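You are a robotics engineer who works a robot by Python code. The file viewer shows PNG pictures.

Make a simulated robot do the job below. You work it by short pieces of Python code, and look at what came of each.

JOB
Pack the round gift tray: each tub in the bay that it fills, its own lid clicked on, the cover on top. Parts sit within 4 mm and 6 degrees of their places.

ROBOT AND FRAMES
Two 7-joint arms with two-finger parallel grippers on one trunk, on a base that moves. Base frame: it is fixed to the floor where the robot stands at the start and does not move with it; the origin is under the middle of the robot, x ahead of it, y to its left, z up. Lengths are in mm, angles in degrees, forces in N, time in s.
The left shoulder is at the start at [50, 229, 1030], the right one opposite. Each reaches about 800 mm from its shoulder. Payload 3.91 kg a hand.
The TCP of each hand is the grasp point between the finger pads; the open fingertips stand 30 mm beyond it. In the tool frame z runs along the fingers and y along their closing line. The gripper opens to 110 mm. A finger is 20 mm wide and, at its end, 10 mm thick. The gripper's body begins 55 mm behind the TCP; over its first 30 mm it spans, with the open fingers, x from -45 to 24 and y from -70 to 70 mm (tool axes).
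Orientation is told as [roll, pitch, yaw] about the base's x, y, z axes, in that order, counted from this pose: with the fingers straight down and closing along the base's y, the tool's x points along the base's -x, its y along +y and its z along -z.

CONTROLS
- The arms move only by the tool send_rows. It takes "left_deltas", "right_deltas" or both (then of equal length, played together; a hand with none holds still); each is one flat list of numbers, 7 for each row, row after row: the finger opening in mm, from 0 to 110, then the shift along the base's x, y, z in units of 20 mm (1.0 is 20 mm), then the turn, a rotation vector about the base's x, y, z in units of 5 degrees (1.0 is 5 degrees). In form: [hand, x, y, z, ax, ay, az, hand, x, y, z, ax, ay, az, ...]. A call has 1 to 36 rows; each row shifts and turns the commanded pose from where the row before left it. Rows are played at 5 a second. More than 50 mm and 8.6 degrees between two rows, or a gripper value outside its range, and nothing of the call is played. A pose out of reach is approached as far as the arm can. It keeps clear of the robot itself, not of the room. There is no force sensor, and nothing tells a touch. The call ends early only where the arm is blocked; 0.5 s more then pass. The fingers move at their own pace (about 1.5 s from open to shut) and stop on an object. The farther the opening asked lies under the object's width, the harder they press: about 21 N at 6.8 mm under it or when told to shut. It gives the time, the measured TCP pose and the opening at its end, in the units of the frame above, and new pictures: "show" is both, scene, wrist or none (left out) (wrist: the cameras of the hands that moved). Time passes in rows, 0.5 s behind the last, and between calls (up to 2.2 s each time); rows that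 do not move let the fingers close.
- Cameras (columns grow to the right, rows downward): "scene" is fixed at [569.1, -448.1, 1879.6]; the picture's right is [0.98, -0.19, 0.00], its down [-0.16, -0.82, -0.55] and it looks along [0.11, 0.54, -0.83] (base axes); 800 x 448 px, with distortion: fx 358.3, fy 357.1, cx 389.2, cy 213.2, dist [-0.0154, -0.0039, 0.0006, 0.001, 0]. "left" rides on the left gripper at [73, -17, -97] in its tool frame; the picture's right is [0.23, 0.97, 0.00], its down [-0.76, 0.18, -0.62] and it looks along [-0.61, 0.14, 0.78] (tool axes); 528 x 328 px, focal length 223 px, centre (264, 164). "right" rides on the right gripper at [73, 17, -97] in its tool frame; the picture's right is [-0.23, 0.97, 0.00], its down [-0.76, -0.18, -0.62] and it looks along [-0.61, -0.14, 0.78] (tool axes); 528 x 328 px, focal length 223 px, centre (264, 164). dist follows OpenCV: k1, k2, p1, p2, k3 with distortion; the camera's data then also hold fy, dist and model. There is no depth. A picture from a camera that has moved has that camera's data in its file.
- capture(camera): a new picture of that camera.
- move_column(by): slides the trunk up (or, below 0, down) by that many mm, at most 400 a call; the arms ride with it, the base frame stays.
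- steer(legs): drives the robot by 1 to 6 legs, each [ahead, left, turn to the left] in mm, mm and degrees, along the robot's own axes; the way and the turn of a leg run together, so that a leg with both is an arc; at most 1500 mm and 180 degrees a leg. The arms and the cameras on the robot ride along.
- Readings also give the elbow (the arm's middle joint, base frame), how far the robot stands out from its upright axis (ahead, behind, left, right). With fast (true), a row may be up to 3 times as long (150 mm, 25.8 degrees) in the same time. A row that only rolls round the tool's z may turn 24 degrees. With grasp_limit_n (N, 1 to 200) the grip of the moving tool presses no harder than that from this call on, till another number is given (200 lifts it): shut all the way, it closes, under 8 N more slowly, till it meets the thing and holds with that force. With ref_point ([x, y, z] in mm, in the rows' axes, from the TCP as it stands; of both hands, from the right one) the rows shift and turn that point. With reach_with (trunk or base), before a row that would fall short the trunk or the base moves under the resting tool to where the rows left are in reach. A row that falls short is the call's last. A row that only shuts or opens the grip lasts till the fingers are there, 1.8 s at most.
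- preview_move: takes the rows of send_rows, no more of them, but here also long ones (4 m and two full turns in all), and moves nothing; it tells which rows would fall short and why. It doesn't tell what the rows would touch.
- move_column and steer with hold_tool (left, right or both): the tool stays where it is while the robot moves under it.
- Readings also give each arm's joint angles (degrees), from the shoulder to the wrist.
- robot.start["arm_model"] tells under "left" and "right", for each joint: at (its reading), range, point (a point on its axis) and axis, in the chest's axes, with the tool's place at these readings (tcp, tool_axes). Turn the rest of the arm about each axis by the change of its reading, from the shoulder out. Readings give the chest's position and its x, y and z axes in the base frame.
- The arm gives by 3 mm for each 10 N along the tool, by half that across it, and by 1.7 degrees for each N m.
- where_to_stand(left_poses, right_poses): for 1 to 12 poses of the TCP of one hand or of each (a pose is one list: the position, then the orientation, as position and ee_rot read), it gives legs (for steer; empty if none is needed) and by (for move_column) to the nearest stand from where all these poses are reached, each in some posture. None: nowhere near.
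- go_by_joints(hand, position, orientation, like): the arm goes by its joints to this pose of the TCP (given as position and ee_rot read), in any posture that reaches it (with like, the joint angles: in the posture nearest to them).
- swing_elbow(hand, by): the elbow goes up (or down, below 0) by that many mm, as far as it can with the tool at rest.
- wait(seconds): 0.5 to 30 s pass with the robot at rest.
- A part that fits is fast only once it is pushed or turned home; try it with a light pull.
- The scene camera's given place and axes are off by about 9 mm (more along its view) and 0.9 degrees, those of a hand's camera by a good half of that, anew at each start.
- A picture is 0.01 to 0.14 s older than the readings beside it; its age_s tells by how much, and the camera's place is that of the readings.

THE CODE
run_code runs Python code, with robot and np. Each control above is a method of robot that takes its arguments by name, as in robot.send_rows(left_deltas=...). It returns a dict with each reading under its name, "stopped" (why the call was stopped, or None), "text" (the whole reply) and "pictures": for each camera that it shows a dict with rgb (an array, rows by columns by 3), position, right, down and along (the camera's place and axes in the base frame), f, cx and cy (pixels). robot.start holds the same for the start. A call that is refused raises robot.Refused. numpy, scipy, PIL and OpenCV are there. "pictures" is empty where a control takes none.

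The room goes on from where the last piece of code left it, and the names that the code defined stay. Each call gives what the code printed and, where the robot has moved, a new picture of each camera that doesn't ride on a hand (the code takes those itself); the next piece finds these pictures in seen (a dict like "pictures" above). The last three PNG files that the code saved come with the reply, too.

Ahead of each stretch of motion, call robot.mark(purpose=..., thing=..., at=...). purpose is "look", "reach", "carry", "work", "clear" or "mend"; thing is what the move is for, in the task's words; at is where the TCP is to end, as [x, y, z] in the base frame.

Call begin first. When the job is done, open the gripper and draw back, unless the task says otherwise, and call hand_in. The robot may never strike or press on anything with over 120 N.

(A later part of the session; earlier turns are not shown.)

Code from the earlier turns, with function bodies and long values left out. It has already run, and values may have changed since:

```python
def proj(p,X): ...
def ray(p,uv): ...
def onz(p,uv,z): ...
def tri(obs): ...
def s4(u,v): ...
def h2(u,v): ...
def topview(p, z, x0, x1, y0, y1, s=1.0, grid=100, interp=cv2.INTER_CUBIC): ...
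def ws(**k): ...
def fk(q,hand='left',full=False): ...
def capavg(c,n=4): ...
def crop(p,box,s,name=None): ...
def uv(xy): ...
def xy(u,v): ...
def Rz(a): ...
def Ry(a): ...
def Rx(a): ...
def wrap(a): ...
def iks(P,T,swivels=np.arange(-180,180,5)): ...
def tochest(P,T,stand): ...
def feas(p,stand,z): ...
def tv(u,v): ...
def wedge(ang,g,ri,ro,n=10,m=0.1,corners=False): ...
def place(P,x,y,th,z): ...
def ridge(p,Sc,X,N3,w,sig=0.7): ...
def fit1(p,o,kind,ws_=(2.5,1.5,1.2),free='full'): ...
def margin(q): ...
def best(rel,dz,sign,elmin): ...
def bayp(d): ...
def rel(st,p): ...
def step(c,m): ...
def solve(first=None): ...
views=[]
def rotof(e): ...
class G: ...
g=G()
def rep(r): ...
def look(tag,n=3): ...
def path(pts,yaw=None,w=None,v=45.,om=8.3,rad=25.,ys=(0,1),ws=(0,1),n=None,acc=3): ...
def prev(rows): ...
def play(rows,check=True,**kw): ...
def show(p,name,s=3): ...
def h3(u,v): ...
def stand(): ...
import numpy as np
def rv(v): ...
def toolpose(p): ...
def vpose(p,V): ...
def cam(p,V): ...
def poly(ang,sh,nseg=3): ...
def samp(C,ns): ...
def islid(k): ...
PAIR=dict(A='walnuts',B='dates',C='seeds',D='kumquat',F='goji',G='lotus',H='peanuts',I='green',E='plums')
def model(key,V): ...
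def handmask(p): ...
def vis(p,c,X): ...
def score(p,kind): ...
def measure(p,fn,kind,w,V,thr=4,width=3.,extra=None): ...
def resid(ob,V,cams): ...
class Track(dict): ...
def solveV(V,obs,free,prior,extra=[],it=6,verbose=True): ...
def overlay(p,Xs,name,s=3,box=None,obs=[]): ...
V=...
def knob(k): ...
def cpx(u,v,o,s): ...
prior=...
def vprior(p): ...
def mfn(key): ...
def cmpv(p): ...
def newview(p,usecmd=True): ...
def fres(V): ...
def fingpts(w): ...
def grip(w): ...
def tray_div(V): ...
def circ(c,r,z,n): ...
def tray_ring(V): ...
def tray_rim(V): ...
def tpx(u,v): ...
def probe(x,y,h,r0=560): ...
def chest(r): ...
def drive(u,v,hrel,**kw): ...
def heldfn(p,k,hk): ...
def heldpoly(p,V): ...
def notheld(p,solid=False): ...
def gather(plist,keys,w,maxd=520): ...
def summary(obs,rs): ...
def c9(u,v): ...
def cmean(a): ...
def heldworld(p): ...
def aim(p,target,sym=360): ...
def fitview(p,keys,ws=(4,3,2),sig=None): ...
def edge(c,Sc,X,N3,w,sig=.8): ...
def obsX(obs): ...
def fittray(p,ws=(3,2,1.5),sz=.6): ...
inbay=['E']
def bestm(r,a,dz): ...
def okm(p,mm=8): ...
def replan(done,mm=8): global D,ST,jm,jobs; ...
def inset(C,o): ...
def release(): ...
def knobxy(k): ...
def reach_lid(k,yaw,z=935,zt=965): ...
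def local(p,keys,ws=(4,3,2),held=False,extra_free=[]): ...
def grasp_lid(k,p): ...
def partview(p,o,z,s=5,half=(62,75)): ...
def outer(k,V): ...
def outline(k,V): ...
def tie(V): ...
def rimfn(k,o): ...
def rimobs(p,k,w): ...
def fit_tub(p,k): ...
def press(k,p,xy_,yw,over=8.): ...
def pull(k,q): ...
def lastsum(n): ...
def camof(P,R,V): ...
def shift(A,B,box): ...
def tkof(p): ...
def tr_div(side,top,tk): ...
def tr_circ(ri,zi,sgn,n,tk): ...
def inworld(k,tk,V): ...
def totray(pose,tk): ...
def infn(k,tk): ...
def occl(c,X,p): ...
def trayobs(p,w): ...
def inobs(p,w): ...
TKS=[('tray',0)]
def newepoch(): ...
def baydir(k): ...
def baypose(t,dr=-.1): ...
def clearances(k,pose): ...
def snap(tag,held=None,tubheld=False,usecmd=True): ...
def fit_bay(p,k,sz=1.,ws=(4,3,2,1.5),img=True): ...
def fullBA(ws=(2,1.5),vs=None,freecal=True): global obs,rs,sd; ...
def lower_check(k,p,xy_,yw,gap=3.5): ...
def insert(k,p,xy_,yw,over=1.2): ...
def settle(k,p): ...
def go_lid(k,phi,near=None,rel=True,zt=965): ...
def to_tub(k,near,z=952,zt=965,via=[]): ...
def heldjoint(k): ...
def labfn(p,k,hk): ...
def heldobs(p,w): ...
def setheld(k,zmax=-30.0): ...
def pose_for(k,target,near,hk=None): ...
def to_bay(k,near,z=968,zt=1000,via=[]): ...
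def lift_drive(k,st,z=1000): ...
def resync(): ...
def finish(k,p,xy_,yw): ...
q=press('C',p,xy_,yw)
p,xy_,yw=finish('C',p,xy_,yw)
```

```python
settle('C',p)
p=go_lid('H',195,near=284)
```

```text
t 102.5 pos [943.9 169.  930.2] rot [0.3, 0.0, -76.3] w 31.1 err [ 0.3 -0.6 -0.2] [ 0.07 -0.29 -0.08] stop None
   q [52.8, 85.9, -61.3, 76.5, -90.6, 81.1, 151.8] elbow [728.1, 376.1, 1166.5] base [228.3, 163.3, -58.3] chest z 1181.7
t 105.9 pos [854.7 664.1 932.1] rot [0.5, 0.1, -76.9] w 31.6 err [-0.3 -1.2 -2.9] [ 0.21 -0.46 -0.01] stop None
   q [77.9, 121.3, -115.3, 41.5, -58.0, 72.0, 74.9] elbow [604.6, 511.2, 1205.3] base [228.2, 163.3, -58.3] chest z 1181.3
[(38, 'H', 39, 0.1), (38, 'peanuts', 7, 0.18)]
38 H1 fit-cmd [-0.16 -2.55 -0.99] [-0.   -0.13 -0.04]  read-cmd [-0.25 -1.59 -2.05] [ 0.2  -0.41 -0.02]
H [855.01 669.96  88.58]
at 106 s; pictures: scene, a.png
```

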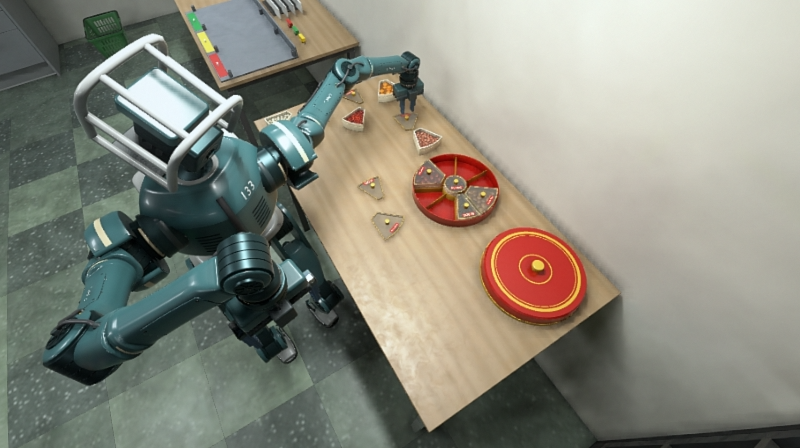

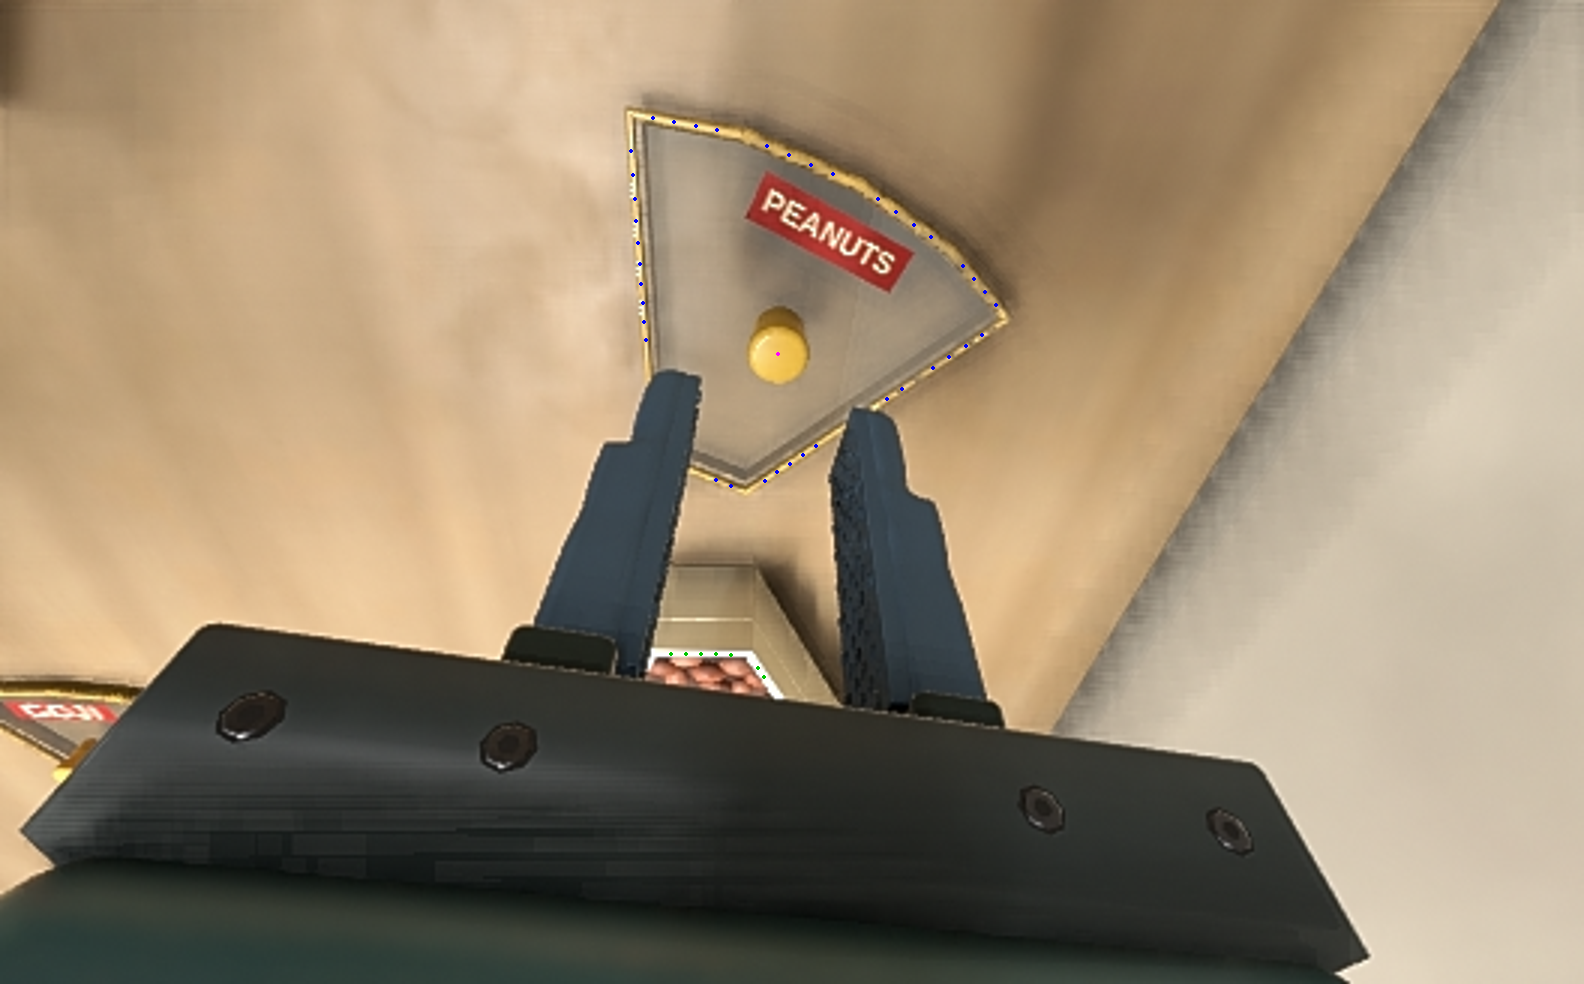

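```python
def shiftcmd(d):
    d=np.array(d,float); g.P=g.P+d; views[-1]['cP']=views[-1]['cP']+d
shiftcmd([0,-.8,-1.4])
q,ob=grasp_lid('H',p); overlay(q,obsX(ob),'b.png',5,(130,0,400,230))
if 13<g.r['left_width']<15.5:
    p,xy_,yw=to_tub('H',130,zt=960)
    heldjoint('H'); xy_,yw=aim(p,V['peanuts'])
```

```text
shift [0.09 3.66]
t 107.4 pos [854.  664.7 890.1] rot [0.3, 0.2, -77.0] w 14.6 err [-1.1 -3.4  0.1] [ 0.26 -0.25 -0.11] stop None
   q [88.0, 118.5, -125.9, 36.2, -57.7, 69.3, 72.8] elbow [615.1, 506.3, 1175.2] base [228.2, 163.3, -58.3] chest z 1181.3
[(39, 'hH', 32, 1.03), (39, 'lab', 30, 0.15)]
39 H2 fit-cmd [ 0.01 -1.54  0.32] [ 0.08 -0.1  -0.01]  read-cmd [ 0.04 -3.86  0.8 ] [ 0.26 -0.33 -0.03]
hH [  -6.42    0.78  -30.63 -194.92   -0.18   -0.13]
t 112.6 pos [893.4 517.7 952.9] rot [0.0, -0.1, 129.4] w 14.6 err [-1.3 -0.5  0.9] [0.08 0.06 0.04] stop None
   q [76.5, 122.6, -97.7, 69.7, -76.1, 74.8, -47.7] elbow [599.5, 511.5, 1215.4] base [228.2, 163.3, -58.3] chest z 1184.2
[(40, 'F', 30, 0.09), (40, 'peanuts', 34, 0.1), (40, 'hH', 32, 0.9), (40, 'lab', 30, 0.1)]
40 H3 fit-cmd [-0.97 -0.98  0.04] [-0.01  0.06  0.1 ]  read-cmd [-2.24 -1.23  1.01] [0.05 0.08 0.05]
peanuts [898.66 512.75 -65.76]
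[(40, 'F', 30, 0.05), (40, 'peanuts', 34, 0.1), (40, 'hH', 32, 0.86), (40, 'lab', 30, 0.11), (40, 'peanutsout', 48, 0.11), (40, 'peanutsin', 41, 0.09)]
40 H3 fit-cmd [-0.87 -0.96  0.14] [0.01 0.06 0.1 ]  read-cmd [-2.24 -1.23  1.01] [0.05 0.08 0.05]
[898.8  512.76 -65.85] [0.56 0.51 0.16] [  -6.47    0.91  -30.4  -194.7    -0.06   -0.08] [0.11 3.12]
shift [1.7  1.16] turn -0.62
[(39, 'hH', 32, 0.92), (39, 'lab', 30, 0.16), (40, 'hH', 32, 0.84), (40, 'lab', 30, 0.13)]
hH [  -6.43    0.83  -30.5  -194.85   -0.21   -0.17]
shift [1.64 1.07] turn -0.46
at 113 s; pictures: scene, b.png, a.png
```

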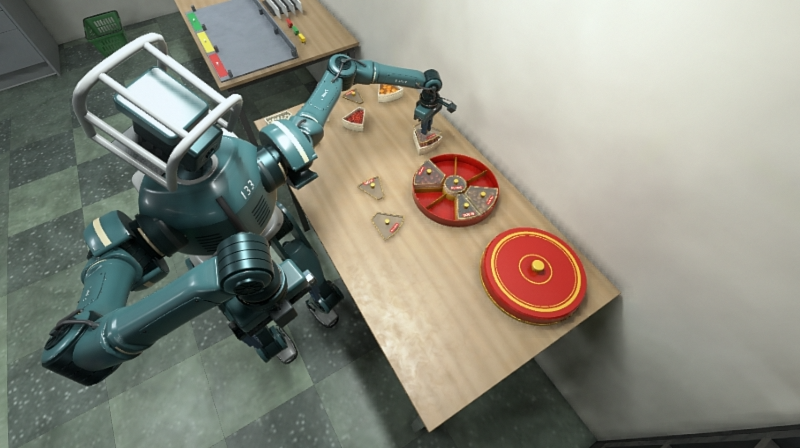

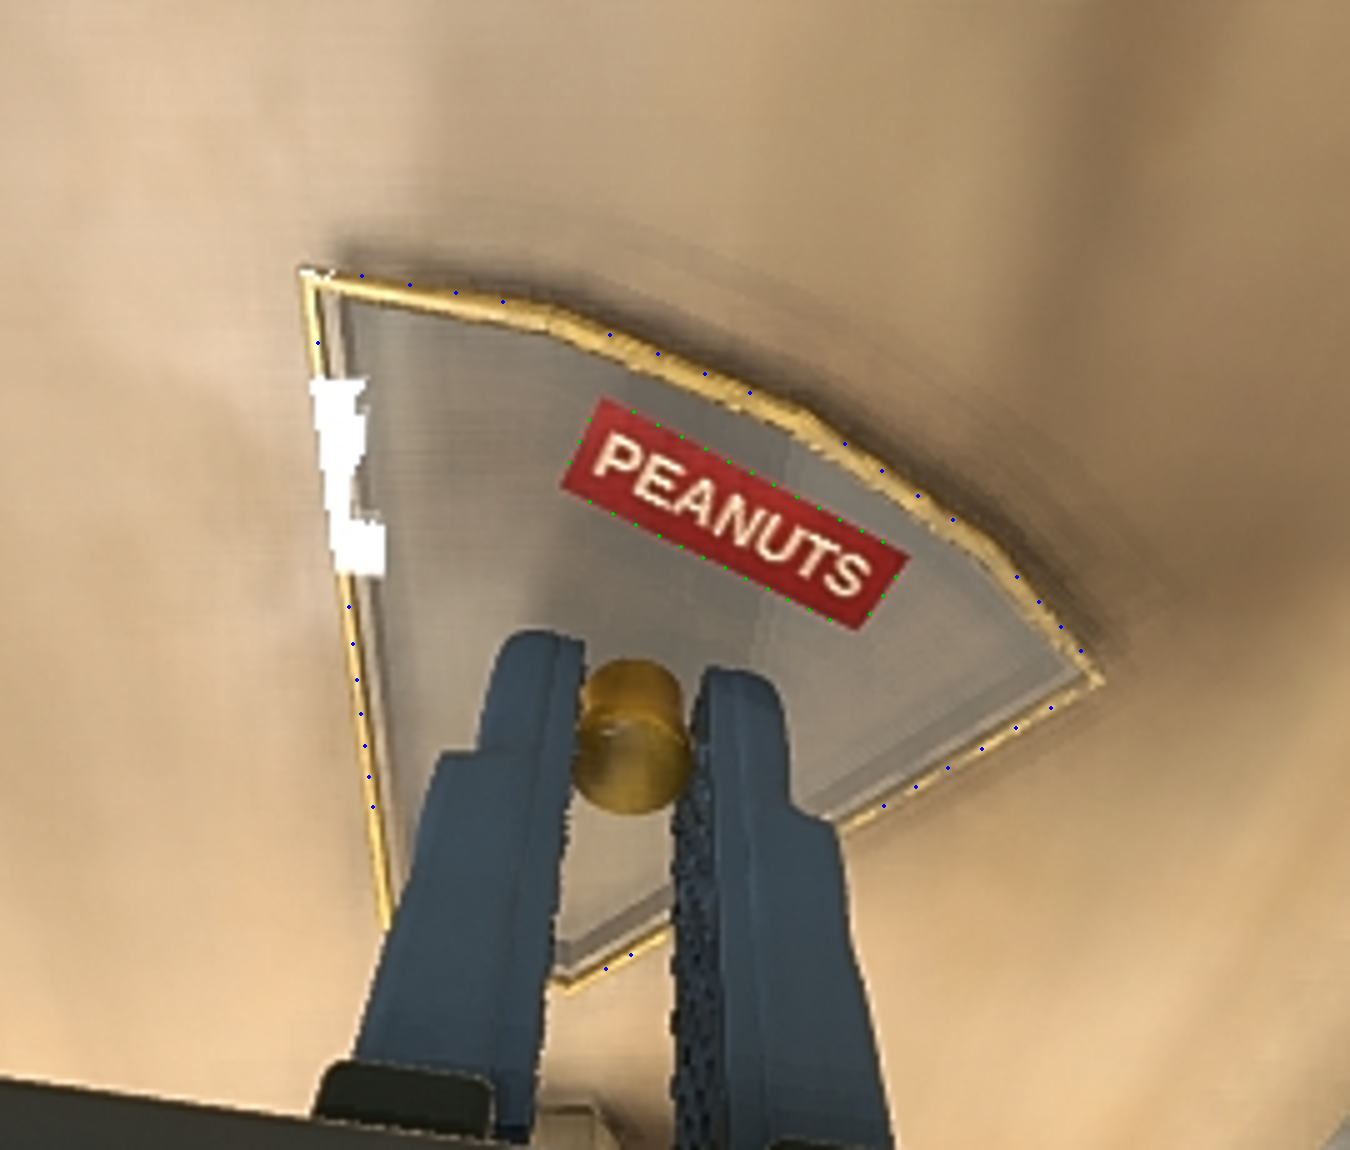

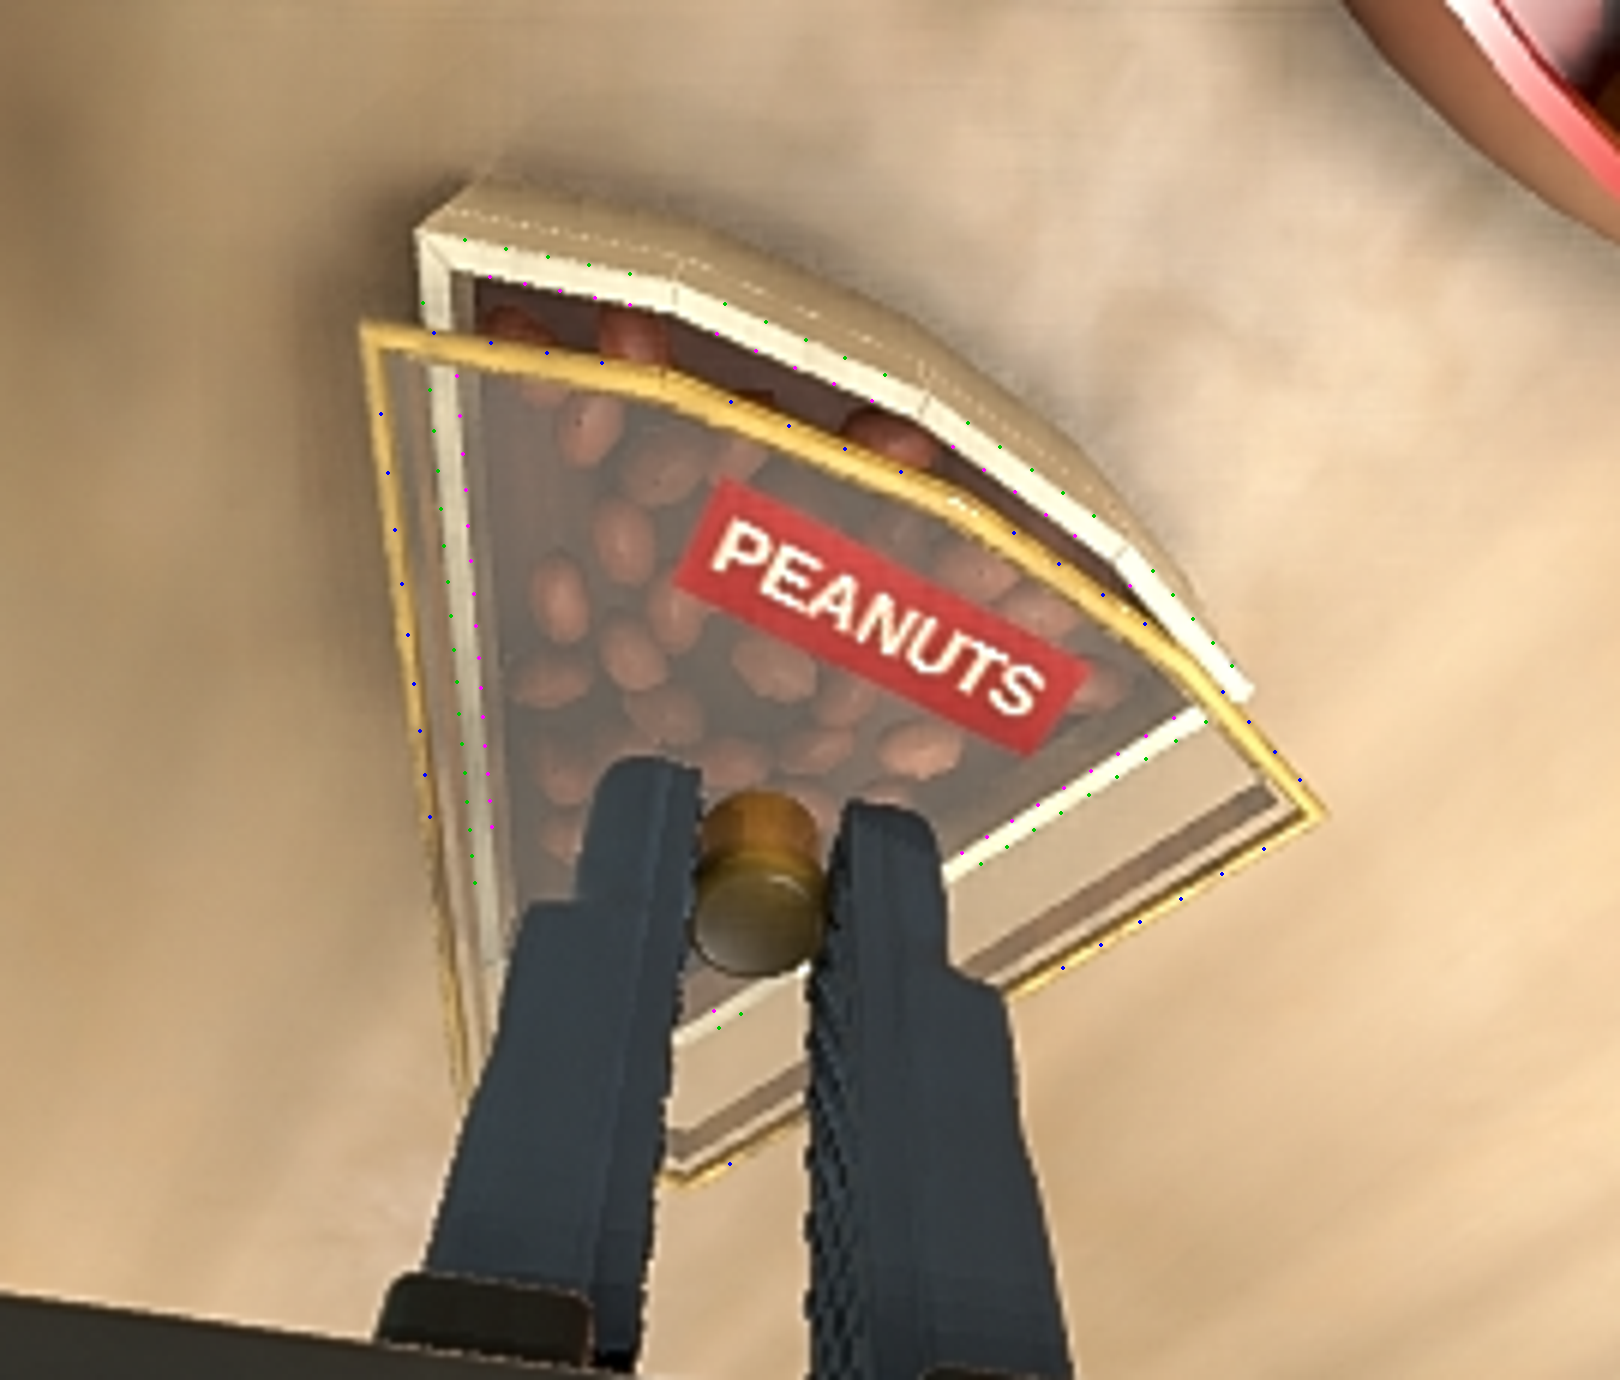

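```python
for k in 'CDFGHI': prior['labx',k]=(0,3.)
def heldjoint(k):
    hk='h'+k; vs=[q for q in views if q.get('held')==(k,hk) and not q.get('tubheld')]
    for w in (3,2):
        ob=[o for o in sum([heldobs(q,w) for q in vs],[]) if o['k']!='lab']; solveV(V,ob,[hk],prior)
    for w in (4,2):
        ob=[o for o in sum([heldobs(q,w) for q in vs],[]) if o['k']=='lab']
        if ob: solveV(V,ob,[('labx',k)],prior)
    ob=sum([heldobs(q,1.5) for q in vs],[]); sd,rs=solveV(V,ob,[hk,('labx',k)],prior); summary(ob,rs); print(hk,V[hk].round(2),'labx',V['labx',k].round(2))
heldjoint('H'); xy_,yw=fit_tub(p,'H'); heldjoint('H'); xy_,yw=aim(p,V['peanuts'])
```

```text
[(39, 'hH', 33, 0.2), (39, 'lab', 30, 0.1), (40, 'hH', 32, 0.18), (40, 'lab', 30, 0.09)]
hH [  -5.33    0.73  -30.86 -194.72   -0.22   -0.04] labx [1.08]
[(40, 'F', 30, 0.09), (40, 'peanuts', 34, 0.11), (40, 'hH', 33, 0.18), (40, 'lab', 30, 0.09), (40, 'peanutsout', 46, 0.1), (40, 'peanutsin', 41, 0.02)]
40 H3 fit-cmd [-0.83 -0.96  0.16] [0.01 0.06 0.1 ]  read-cmd [-2.24 -1.23  1.01] [0.05 0.08 0.05]
[898.84 512.76 -65.83] [0.56 0.51 0.16] [  -5.35    0.76  -30.79 -194.71   -0.07   -0.05] [0.12 3.12]
shift [2.27 0.19] turn -0.59
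[(39, 'hH', 33, 0.19), (39, 'lab', 30, 0.1), (40, 'hH', 32, 0.17), (40, 'lab', 30, 0.09)]
hH [  -5.32    0.72  -30.86 -194.72   -0.22   -0.03] labx [1.09]
shift [2.26 0.14] turn -0.57
at 113 s; pictures: a.png
```

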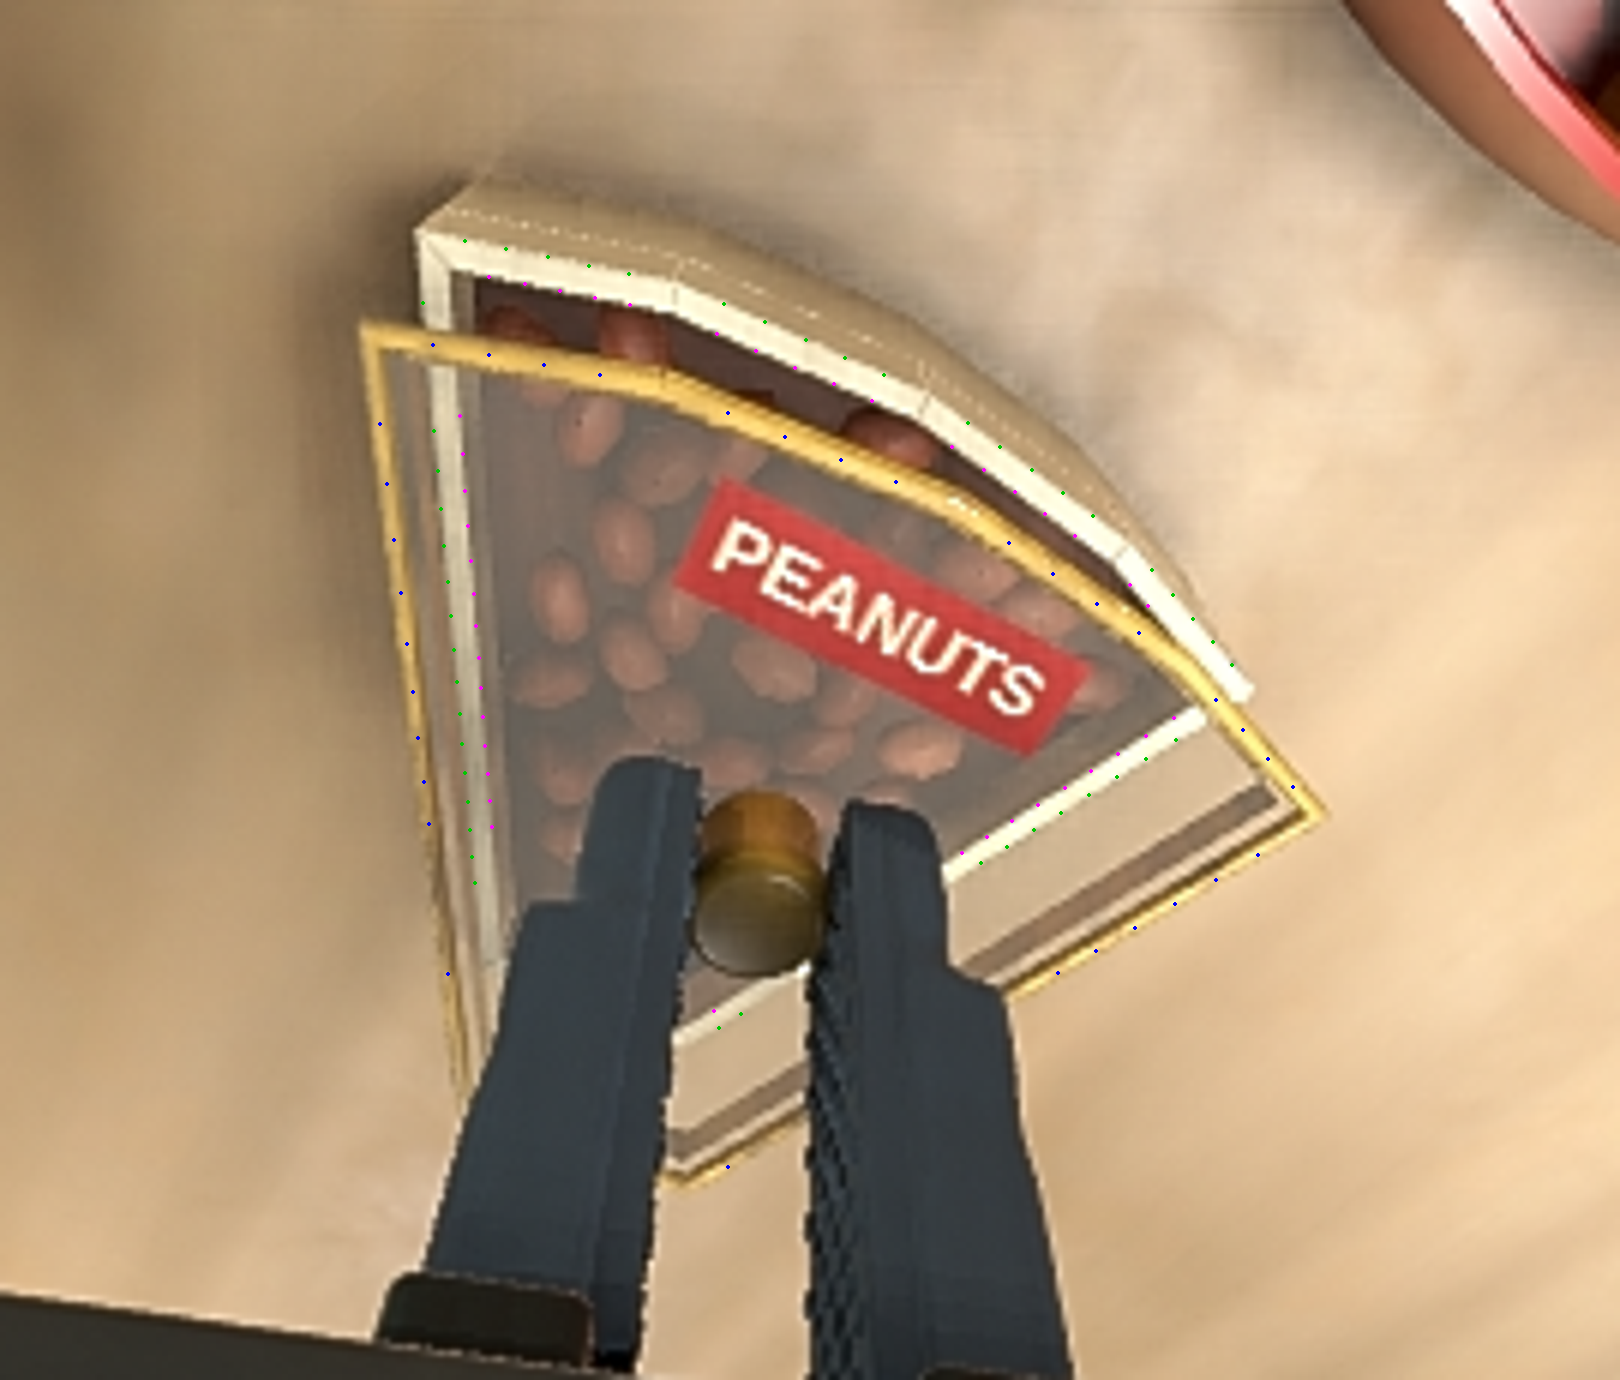

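```python
q=press('H',p,xy_,yw)
if abs(heldworld(q)[0][2]-895)<1.8: p=pull('H',q)
```

```text
t 114.7 pos [896.  517.5 925.7] rot [-0.2, 0.1, 128.9] w 14.6 err [-0.9 -0.8  8. ] [ 0.05 -0.22  0.11] stop None
   q [78.7, 120.7, -102.8, 67.6, -75.4, 71.5, -49.1] elbow [610.2, 509.6, 1202.3] base [228.2, 163.3, -58.3] chest z 1179.7
[(41, 'F', 22, 0.1)]
41 H4 fit-cmd [-1.43 -0.77  7.01] [ 0.06 -0.3   0.19]  read-cmd [-1.95 -0.62  8.22] [ 0.   -0.23  0.17]
lid at [898.45 512.98 893.87] -65.74 tub was [898.84 512.76 -65.83]
t 116.0 pos [894.9 517.9 956.4] rot [-0.1, 0.0, 129.0] w 14.6 err [-2.  -0.4  1.4] [ 0.06 -0.08  0.21] stop None
   q [75.1, 122.3, -96.2, 69.0, -75.5, 75.5, -48.5] elbow [605.0, 509.4, 1215.9] base [228.2, 163.3, -58.3] chest z 1179.2
held now [  -5.33    0.77  -29.64 -194.81   -0.03   -0.06] was [  -5.32    0.72  -30.86 -194.72   -0.22   -0.03]
at 116 s; pictures: scene, a.png
```

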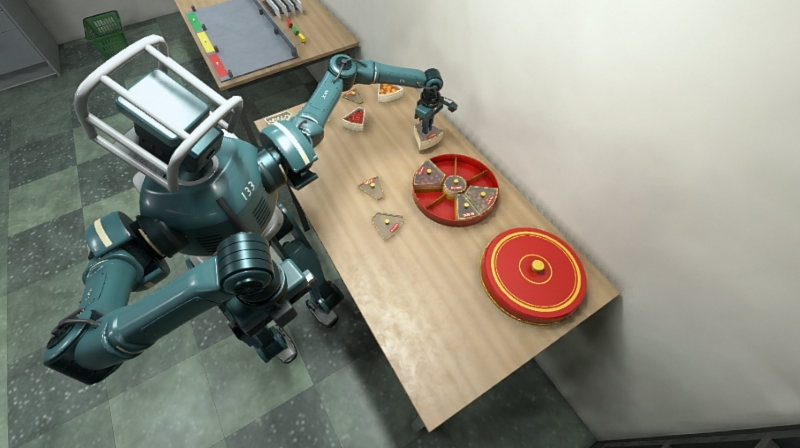

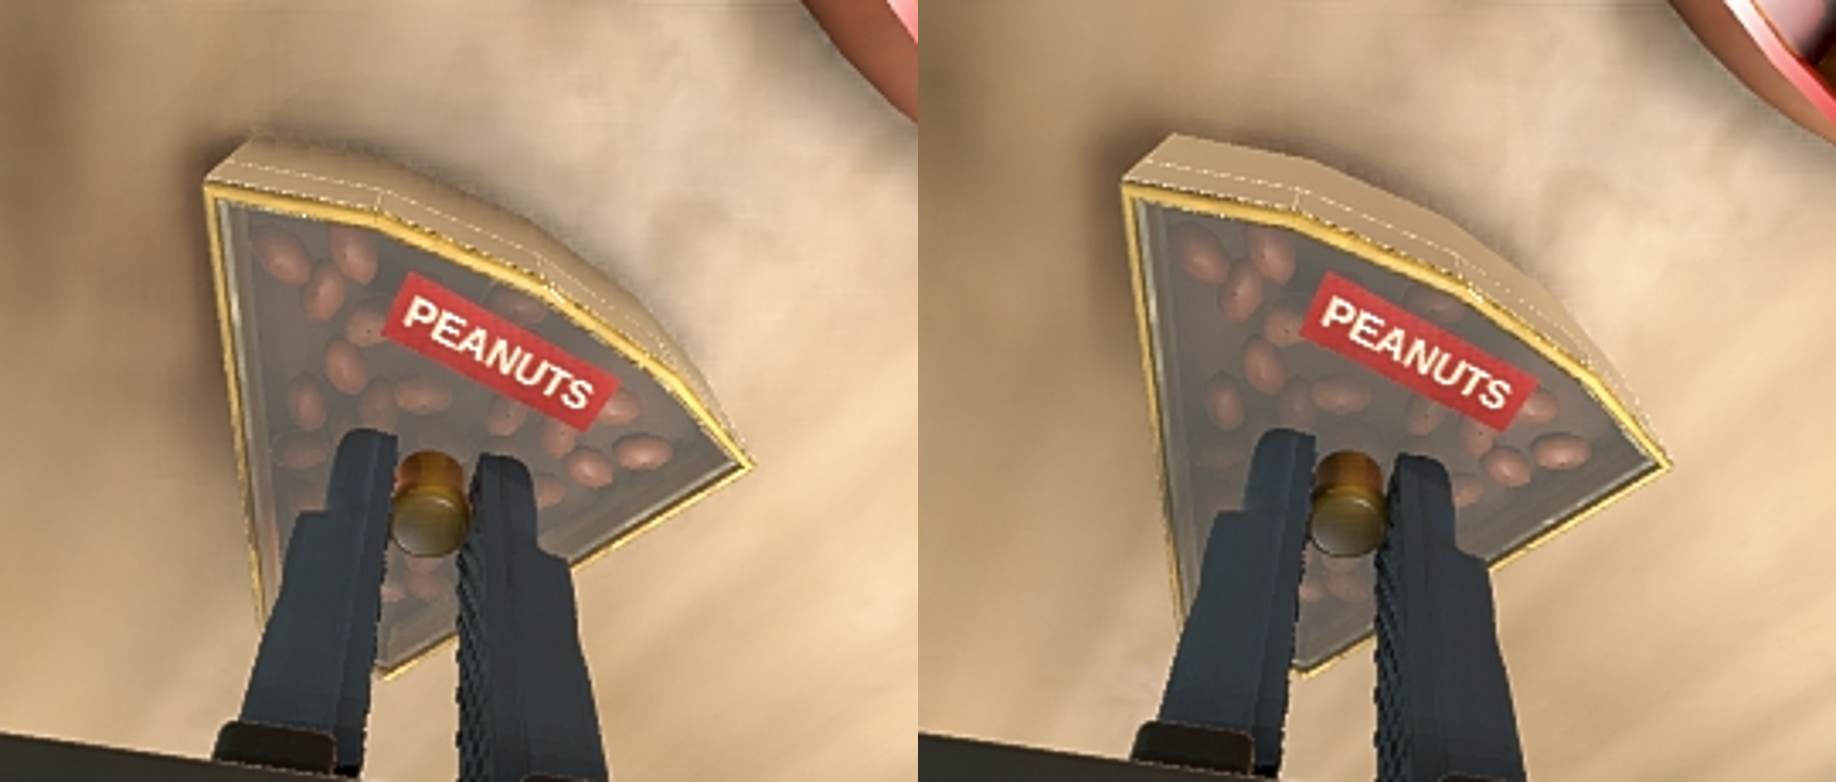

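```python
setheld('H',-29.8)
p=to_bay('H',66)
if p is not None: xy_,yw=fit_bay(p,'H',ws=(5,4,3,2,1.5))
```

```text
tH [  -5.26    0.8   -29.79 -194.82   -0.19   -0.07]
t 118.9 pos [878.8 191.8 965.5] rot [0.3, 0.0, 66.6] w 14.6 err [-0.1 -1.3 -2.5] [ 0.12  0.28 -0.04] stop None
   q [65.4, 99.0, -73.3, 96.9, -87.0, 82.2, -57.1] elbow [699.0, 429.2, 1198.2] base [228.2, 163.3, -58.3] chest z 1181.2
[(43, 'dT+', 6, 0.05), (43, 'dT-', 6, 0.35), (43, 'wT', 28, 0.11), (43, 'wB', 6, 0.05), (43, 'inE', 11, 0.01), (43, 'inB', 22, 0.45), (43, 'inA', 53, 0.1), (43, 'inC', 33, 0.11), (43, 'tH', 37, 0.1), (43, 'lab', 30, 0.1)]
43 H6 fit-cmd [-0.22  0.03 -0.73] [-0.01  0.11 -0.  ]  read-cmd [-1.06 -0.44 -1.93] [ 0.08  0.31 -0.06]
tray [940.35 270.48  -0.26] held [  -5.26    0.81  -29.75 -194.75   -0.18   -0.08]
lid at [875.76 188.6  937.53] -128.11 bay [ 875.3   188.18 -128.32] {'left': array([0.69, 0.34]), 'right': array([0.88, 0.51]), 'wall': array([1.75, 1.52, 1.47, 1.4 , 1.53])}
shift [-0.45 -0.43] turn -0.21
at 119 s; pictures: scene, a.png
```

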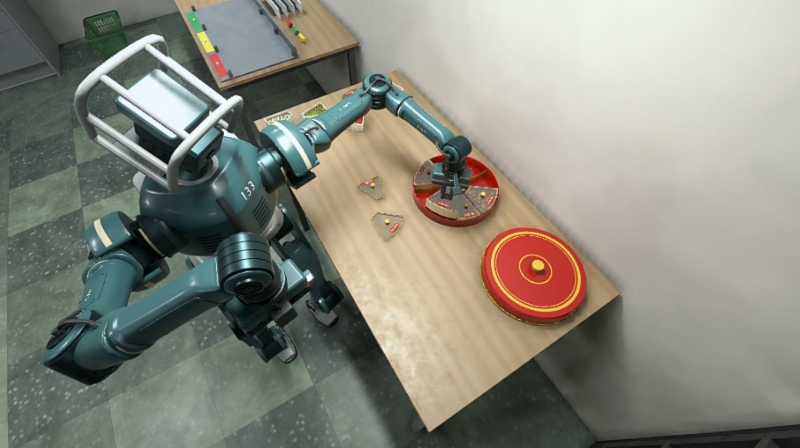

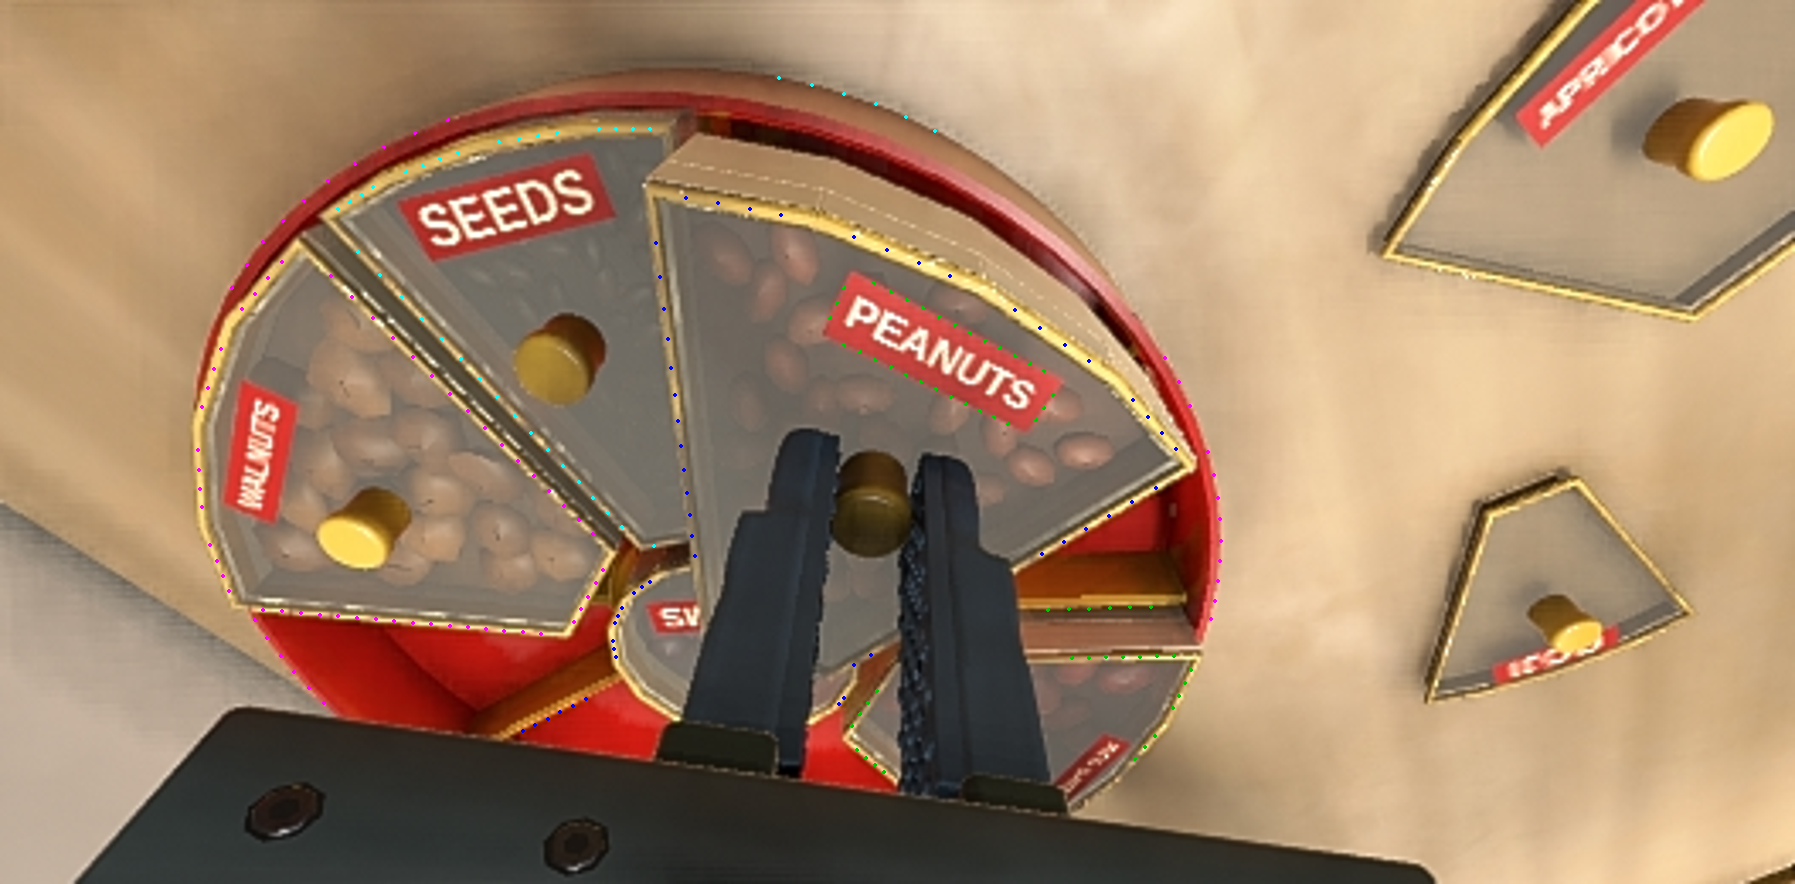

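```python
p,xy_,yw=finish('H',p,xy_,yw)
```

```text
t 119.9 pos [876.9 192.1 956. ] rot [0.3, 0.0, 66.6] w 14.6 err [-1.5 -0.6 -1.3] [0.12 0.28 0.18] stop None
   q [64.5, 98.6, -74.3, 96.6, -87.2, 80.4, -57.0] elbow [700.6, 428.4, 1196.9] base [228.2, 163.3, -58.3] chest z 1181.2
[(44, 'dT-', 6, 0.24), (44, 'wT', 26, 0.09), (44, 'wB', 8, 0.09), (44, 'inE', 13, 0.1), (44, 'inB', 18, 0.2), (44, 'inA', 53, 0.09), (44, 'inC', 35, 0.1), (44, 'tH', 36, 0.15), (44, 'lab', 30, 0.1)]
44 H7 fit-cmd [-0.22  0.21 -0.85] [0.02 0.15 0.08]  read-cmd [-0.95  0.03 -0.85] [0.13 0.34 0.18]
tray [940.45 270.48  -0.36] held [  -5.27    0.83  -29.7  -194.72   -0.17   -0.1 ]
lid at [875.27 188.38 926.8 ] -128.21 bay [ 875.26  188.3  -128.42] {'left': array([1.04, 0.69]), 'right': array([0.97, 0.6 ]), 'wall': array([1.3 , 1.01, 0.93, 0.84, 0.97])}
shift [ 0.01 -0.09] turn -0.21
t 121.5 pos [878.  192.3 930.2] rot [0.3, 0.0, 66.0] w 14.6 err [-0.4 -0.3  1.2] [ 0.12  0.27 -0.21] stop None
   q [62.2, 97.8, -76.8, 96.0, -87.7, 75.6, -57.4] elbow [702.4, 423.4, 1193.7] base [228.2, 163.3, -58.3] chest z 1181.2
[(45, 'dT-', 6, 0.08), (45, 'wT', 22, 0.09), (45, 'wB', 11, 0.0), (45, 'inE', 13, 0.1), (45, 'inB', 9, 0.13), (45, 'inA', 39, 0.02), (45, 'inC', 42, 0.2), (45, 'tH', 29, 0.1), (45, 'lab', 30, 0.1)]
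45 H8 fit-cmd [-0.41  0.38  2.36] [ 0.03  0.1  -0.06]  read-cmd [-1.02  0.62  1.47] [ 0.15  0.31 -0.15]
tray [940.47 270.12  -0.18] held [  -5.32    0.83  -29.65 -194.7    -0.16   -0.09]
lid at [875.06 188.44 901.71] -128.55 bay [ 875.53  187.73 -128.24] {'left': array([1.22, 1.74]), 'right': array([-0.24,  0.26]), 'wall': array([1.41, 1.16, 1.12, 1.06, 1.22])}
shift [ 0.45 -0.69] turn 0.3
at 122 s; pictures: scene, a.png
```

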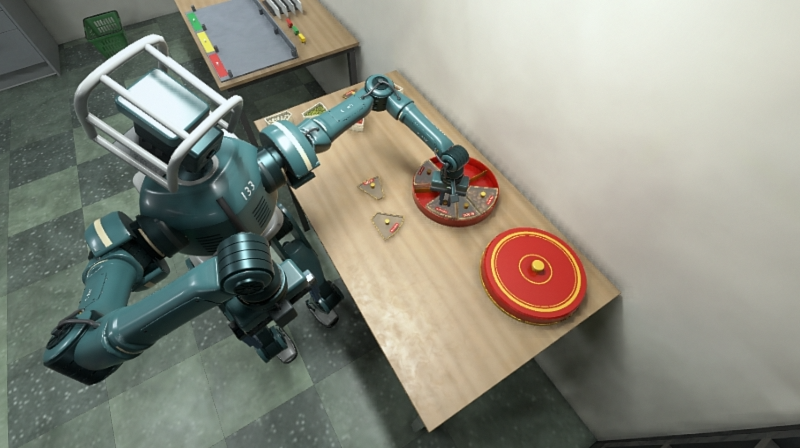

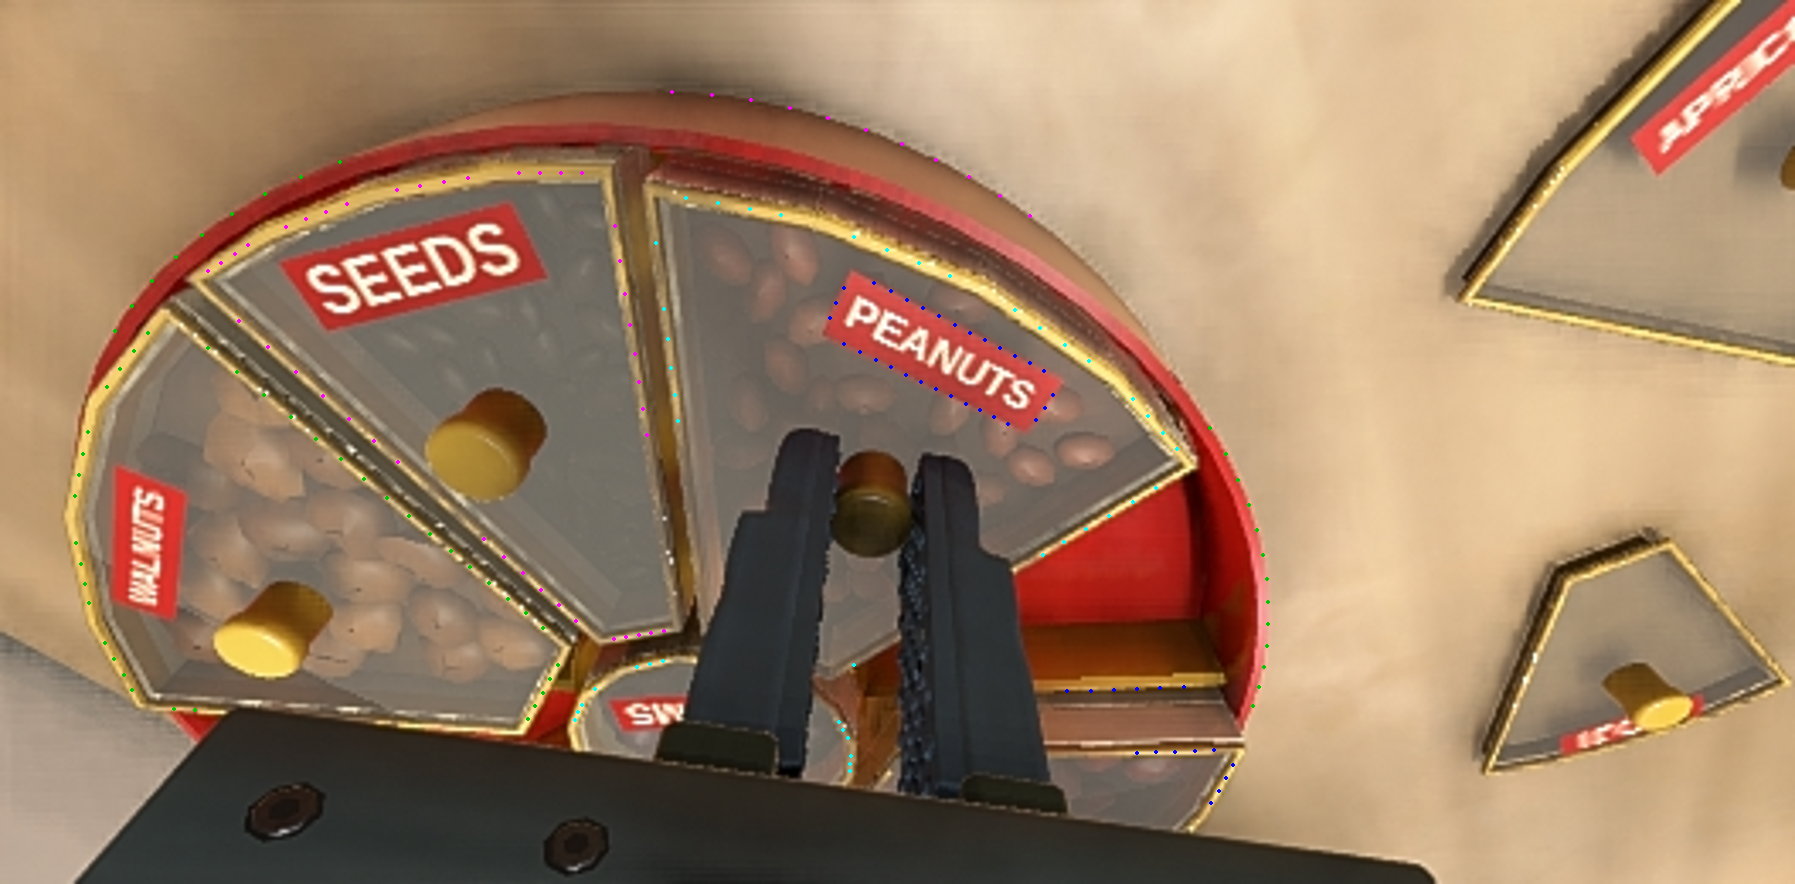

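```python
settle('H',p)
replan(inbay,9)
t=knobxy('D'); print(prev(path([[g.P[0],g.P[1],965],[*t,965],[*t,890]],yaw=g.yaw+50)))
```

```text
cost 3914.2682495117188
(('G','lotus'),(([190,210,-25]),([277,29])),(([190,210,-25]),([290,62])),(([264,300,-70]),([590,40])))
(('D','kumquat'),(([264,300,-70]),([448,8])),(([264,300,-70]),([581,88])),(([264,90,-70]),([587,56])))
(('I','green'),(([256,120,-40]),([574,75])),(([256,120,-40]),([395,85])),(([256,120,-40]),([535,4])))
(('F','goji'),(([256,120,-40]),([336,11])),(([256,120,-40]),([430,62])),(([272,-90,-85]),([568,87])))
('cover',([272,-90,-85]))
every row is in reach
at 122 s; pictures: scene
```

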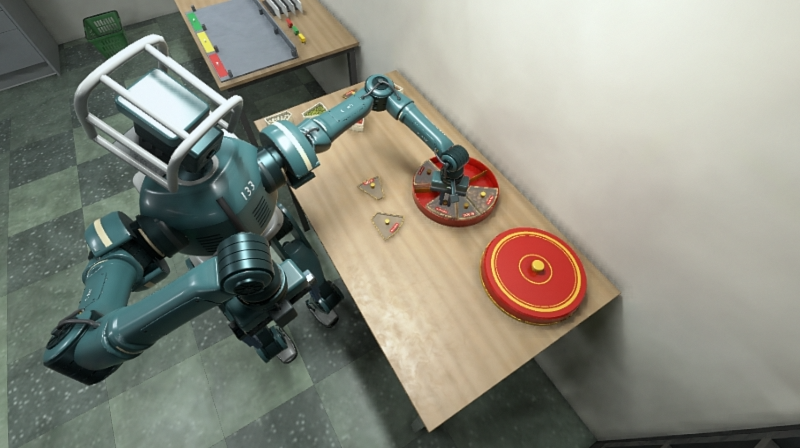

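```python
def rel_up(z=965):
    robot.mark(purpose='clear',thing='tub in its bay',at=[g.P[0],g.P[1],z]); play(np.vstack([grip(32),path([[g.P[0],g.P[1],z]],w=32,v=18,acc=2)]),check=False); newepoch()
rel_up()
p=snap('H9')
t=knobxy('G'); robot.mark(purpose='reach',thing='lid of the lotus tub',at=[t[0],t[1],890])
drive(170,205,-25); resync()
def heights(p):
    pr=dict(prior); tk=tkof(p); ink=[('in',j) for j in p['inbay']]
    for j in ink: pr[j]=(V[j].copy(),np.array([.7,.7,.5]))
    for w in (3,2): solveV(V,trayobs(p,w)+inobs(p,w),[('v',p['id']),tk]+ink,pr)
    for ob in inobs(p,2):
        k=ob['k'][2:]
        if len(ob['idx'])<28: continue
        W=dict(V); sd,rs=solveV(W,[ob],['inz',('in',k)],{('in',k):(V['in',k].copy(),np.array([2,2,2.]))})
        b=totray(baypose(PAIR[k]),TKS[-1]) if k!='E' else np.r_[0,0,V['in',k][2]]
        print(k,PAIR[k],len(ob['idx']),'z',W['inz'].round(2),sd['inz'].round(2),'off bay',(W['in',k]-b).round(2))
    overlay(p,obsX(inobs(p,2)),'a.png',3)
heights(p)
```

```text
t 123.3 pos [877.9 192.6 966.2] rot [0.3, 0.0, 66.0] w 32.4 err [-0.5  0.   1.2] [ 0.12  0.27 -0.21] stop None
   q [64.0, 99.1, -72.4, 97.1, -86.9, 81.6, -57.4] elbow [696.3, 430.0, 1199.4] base [228.2, 163.3, -58.3] chest z 1181.2
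leg [-167.9   -1.3   52.9] max u on the way 267
t 126.1 pos [465.2 781.5 965.4] rot [0.2, 0.0, 118.9] w 32.4 err [2.  0.9 1. ] [-0.1   0.17 -0.12] stop None
   q [64.0, 99.0, -72.4, 97.0, -86.9, 81.6, -57.5] elbow [167.8, 784.1, 1198.0] base [89.8, 247.3, -5.3] chest z 1180.6
   stand [169.8 201.9] -25.12 stands out [486.0, 295.0, 617.0, 345.0]
resync [0.4  0.31 0.39]
A walnuts 52 z [899.7] [0.44] off bay [0.32 0.19 0.53]
C seeds 45 z [898.69] [0.64] off bay [-0.67 -1.01 -0.47]
H peanuts 36 z [900.03] [0.55] off bay [ 0.75  0.17 -0.12]
at 126 s; pictures: scene, a.png
```

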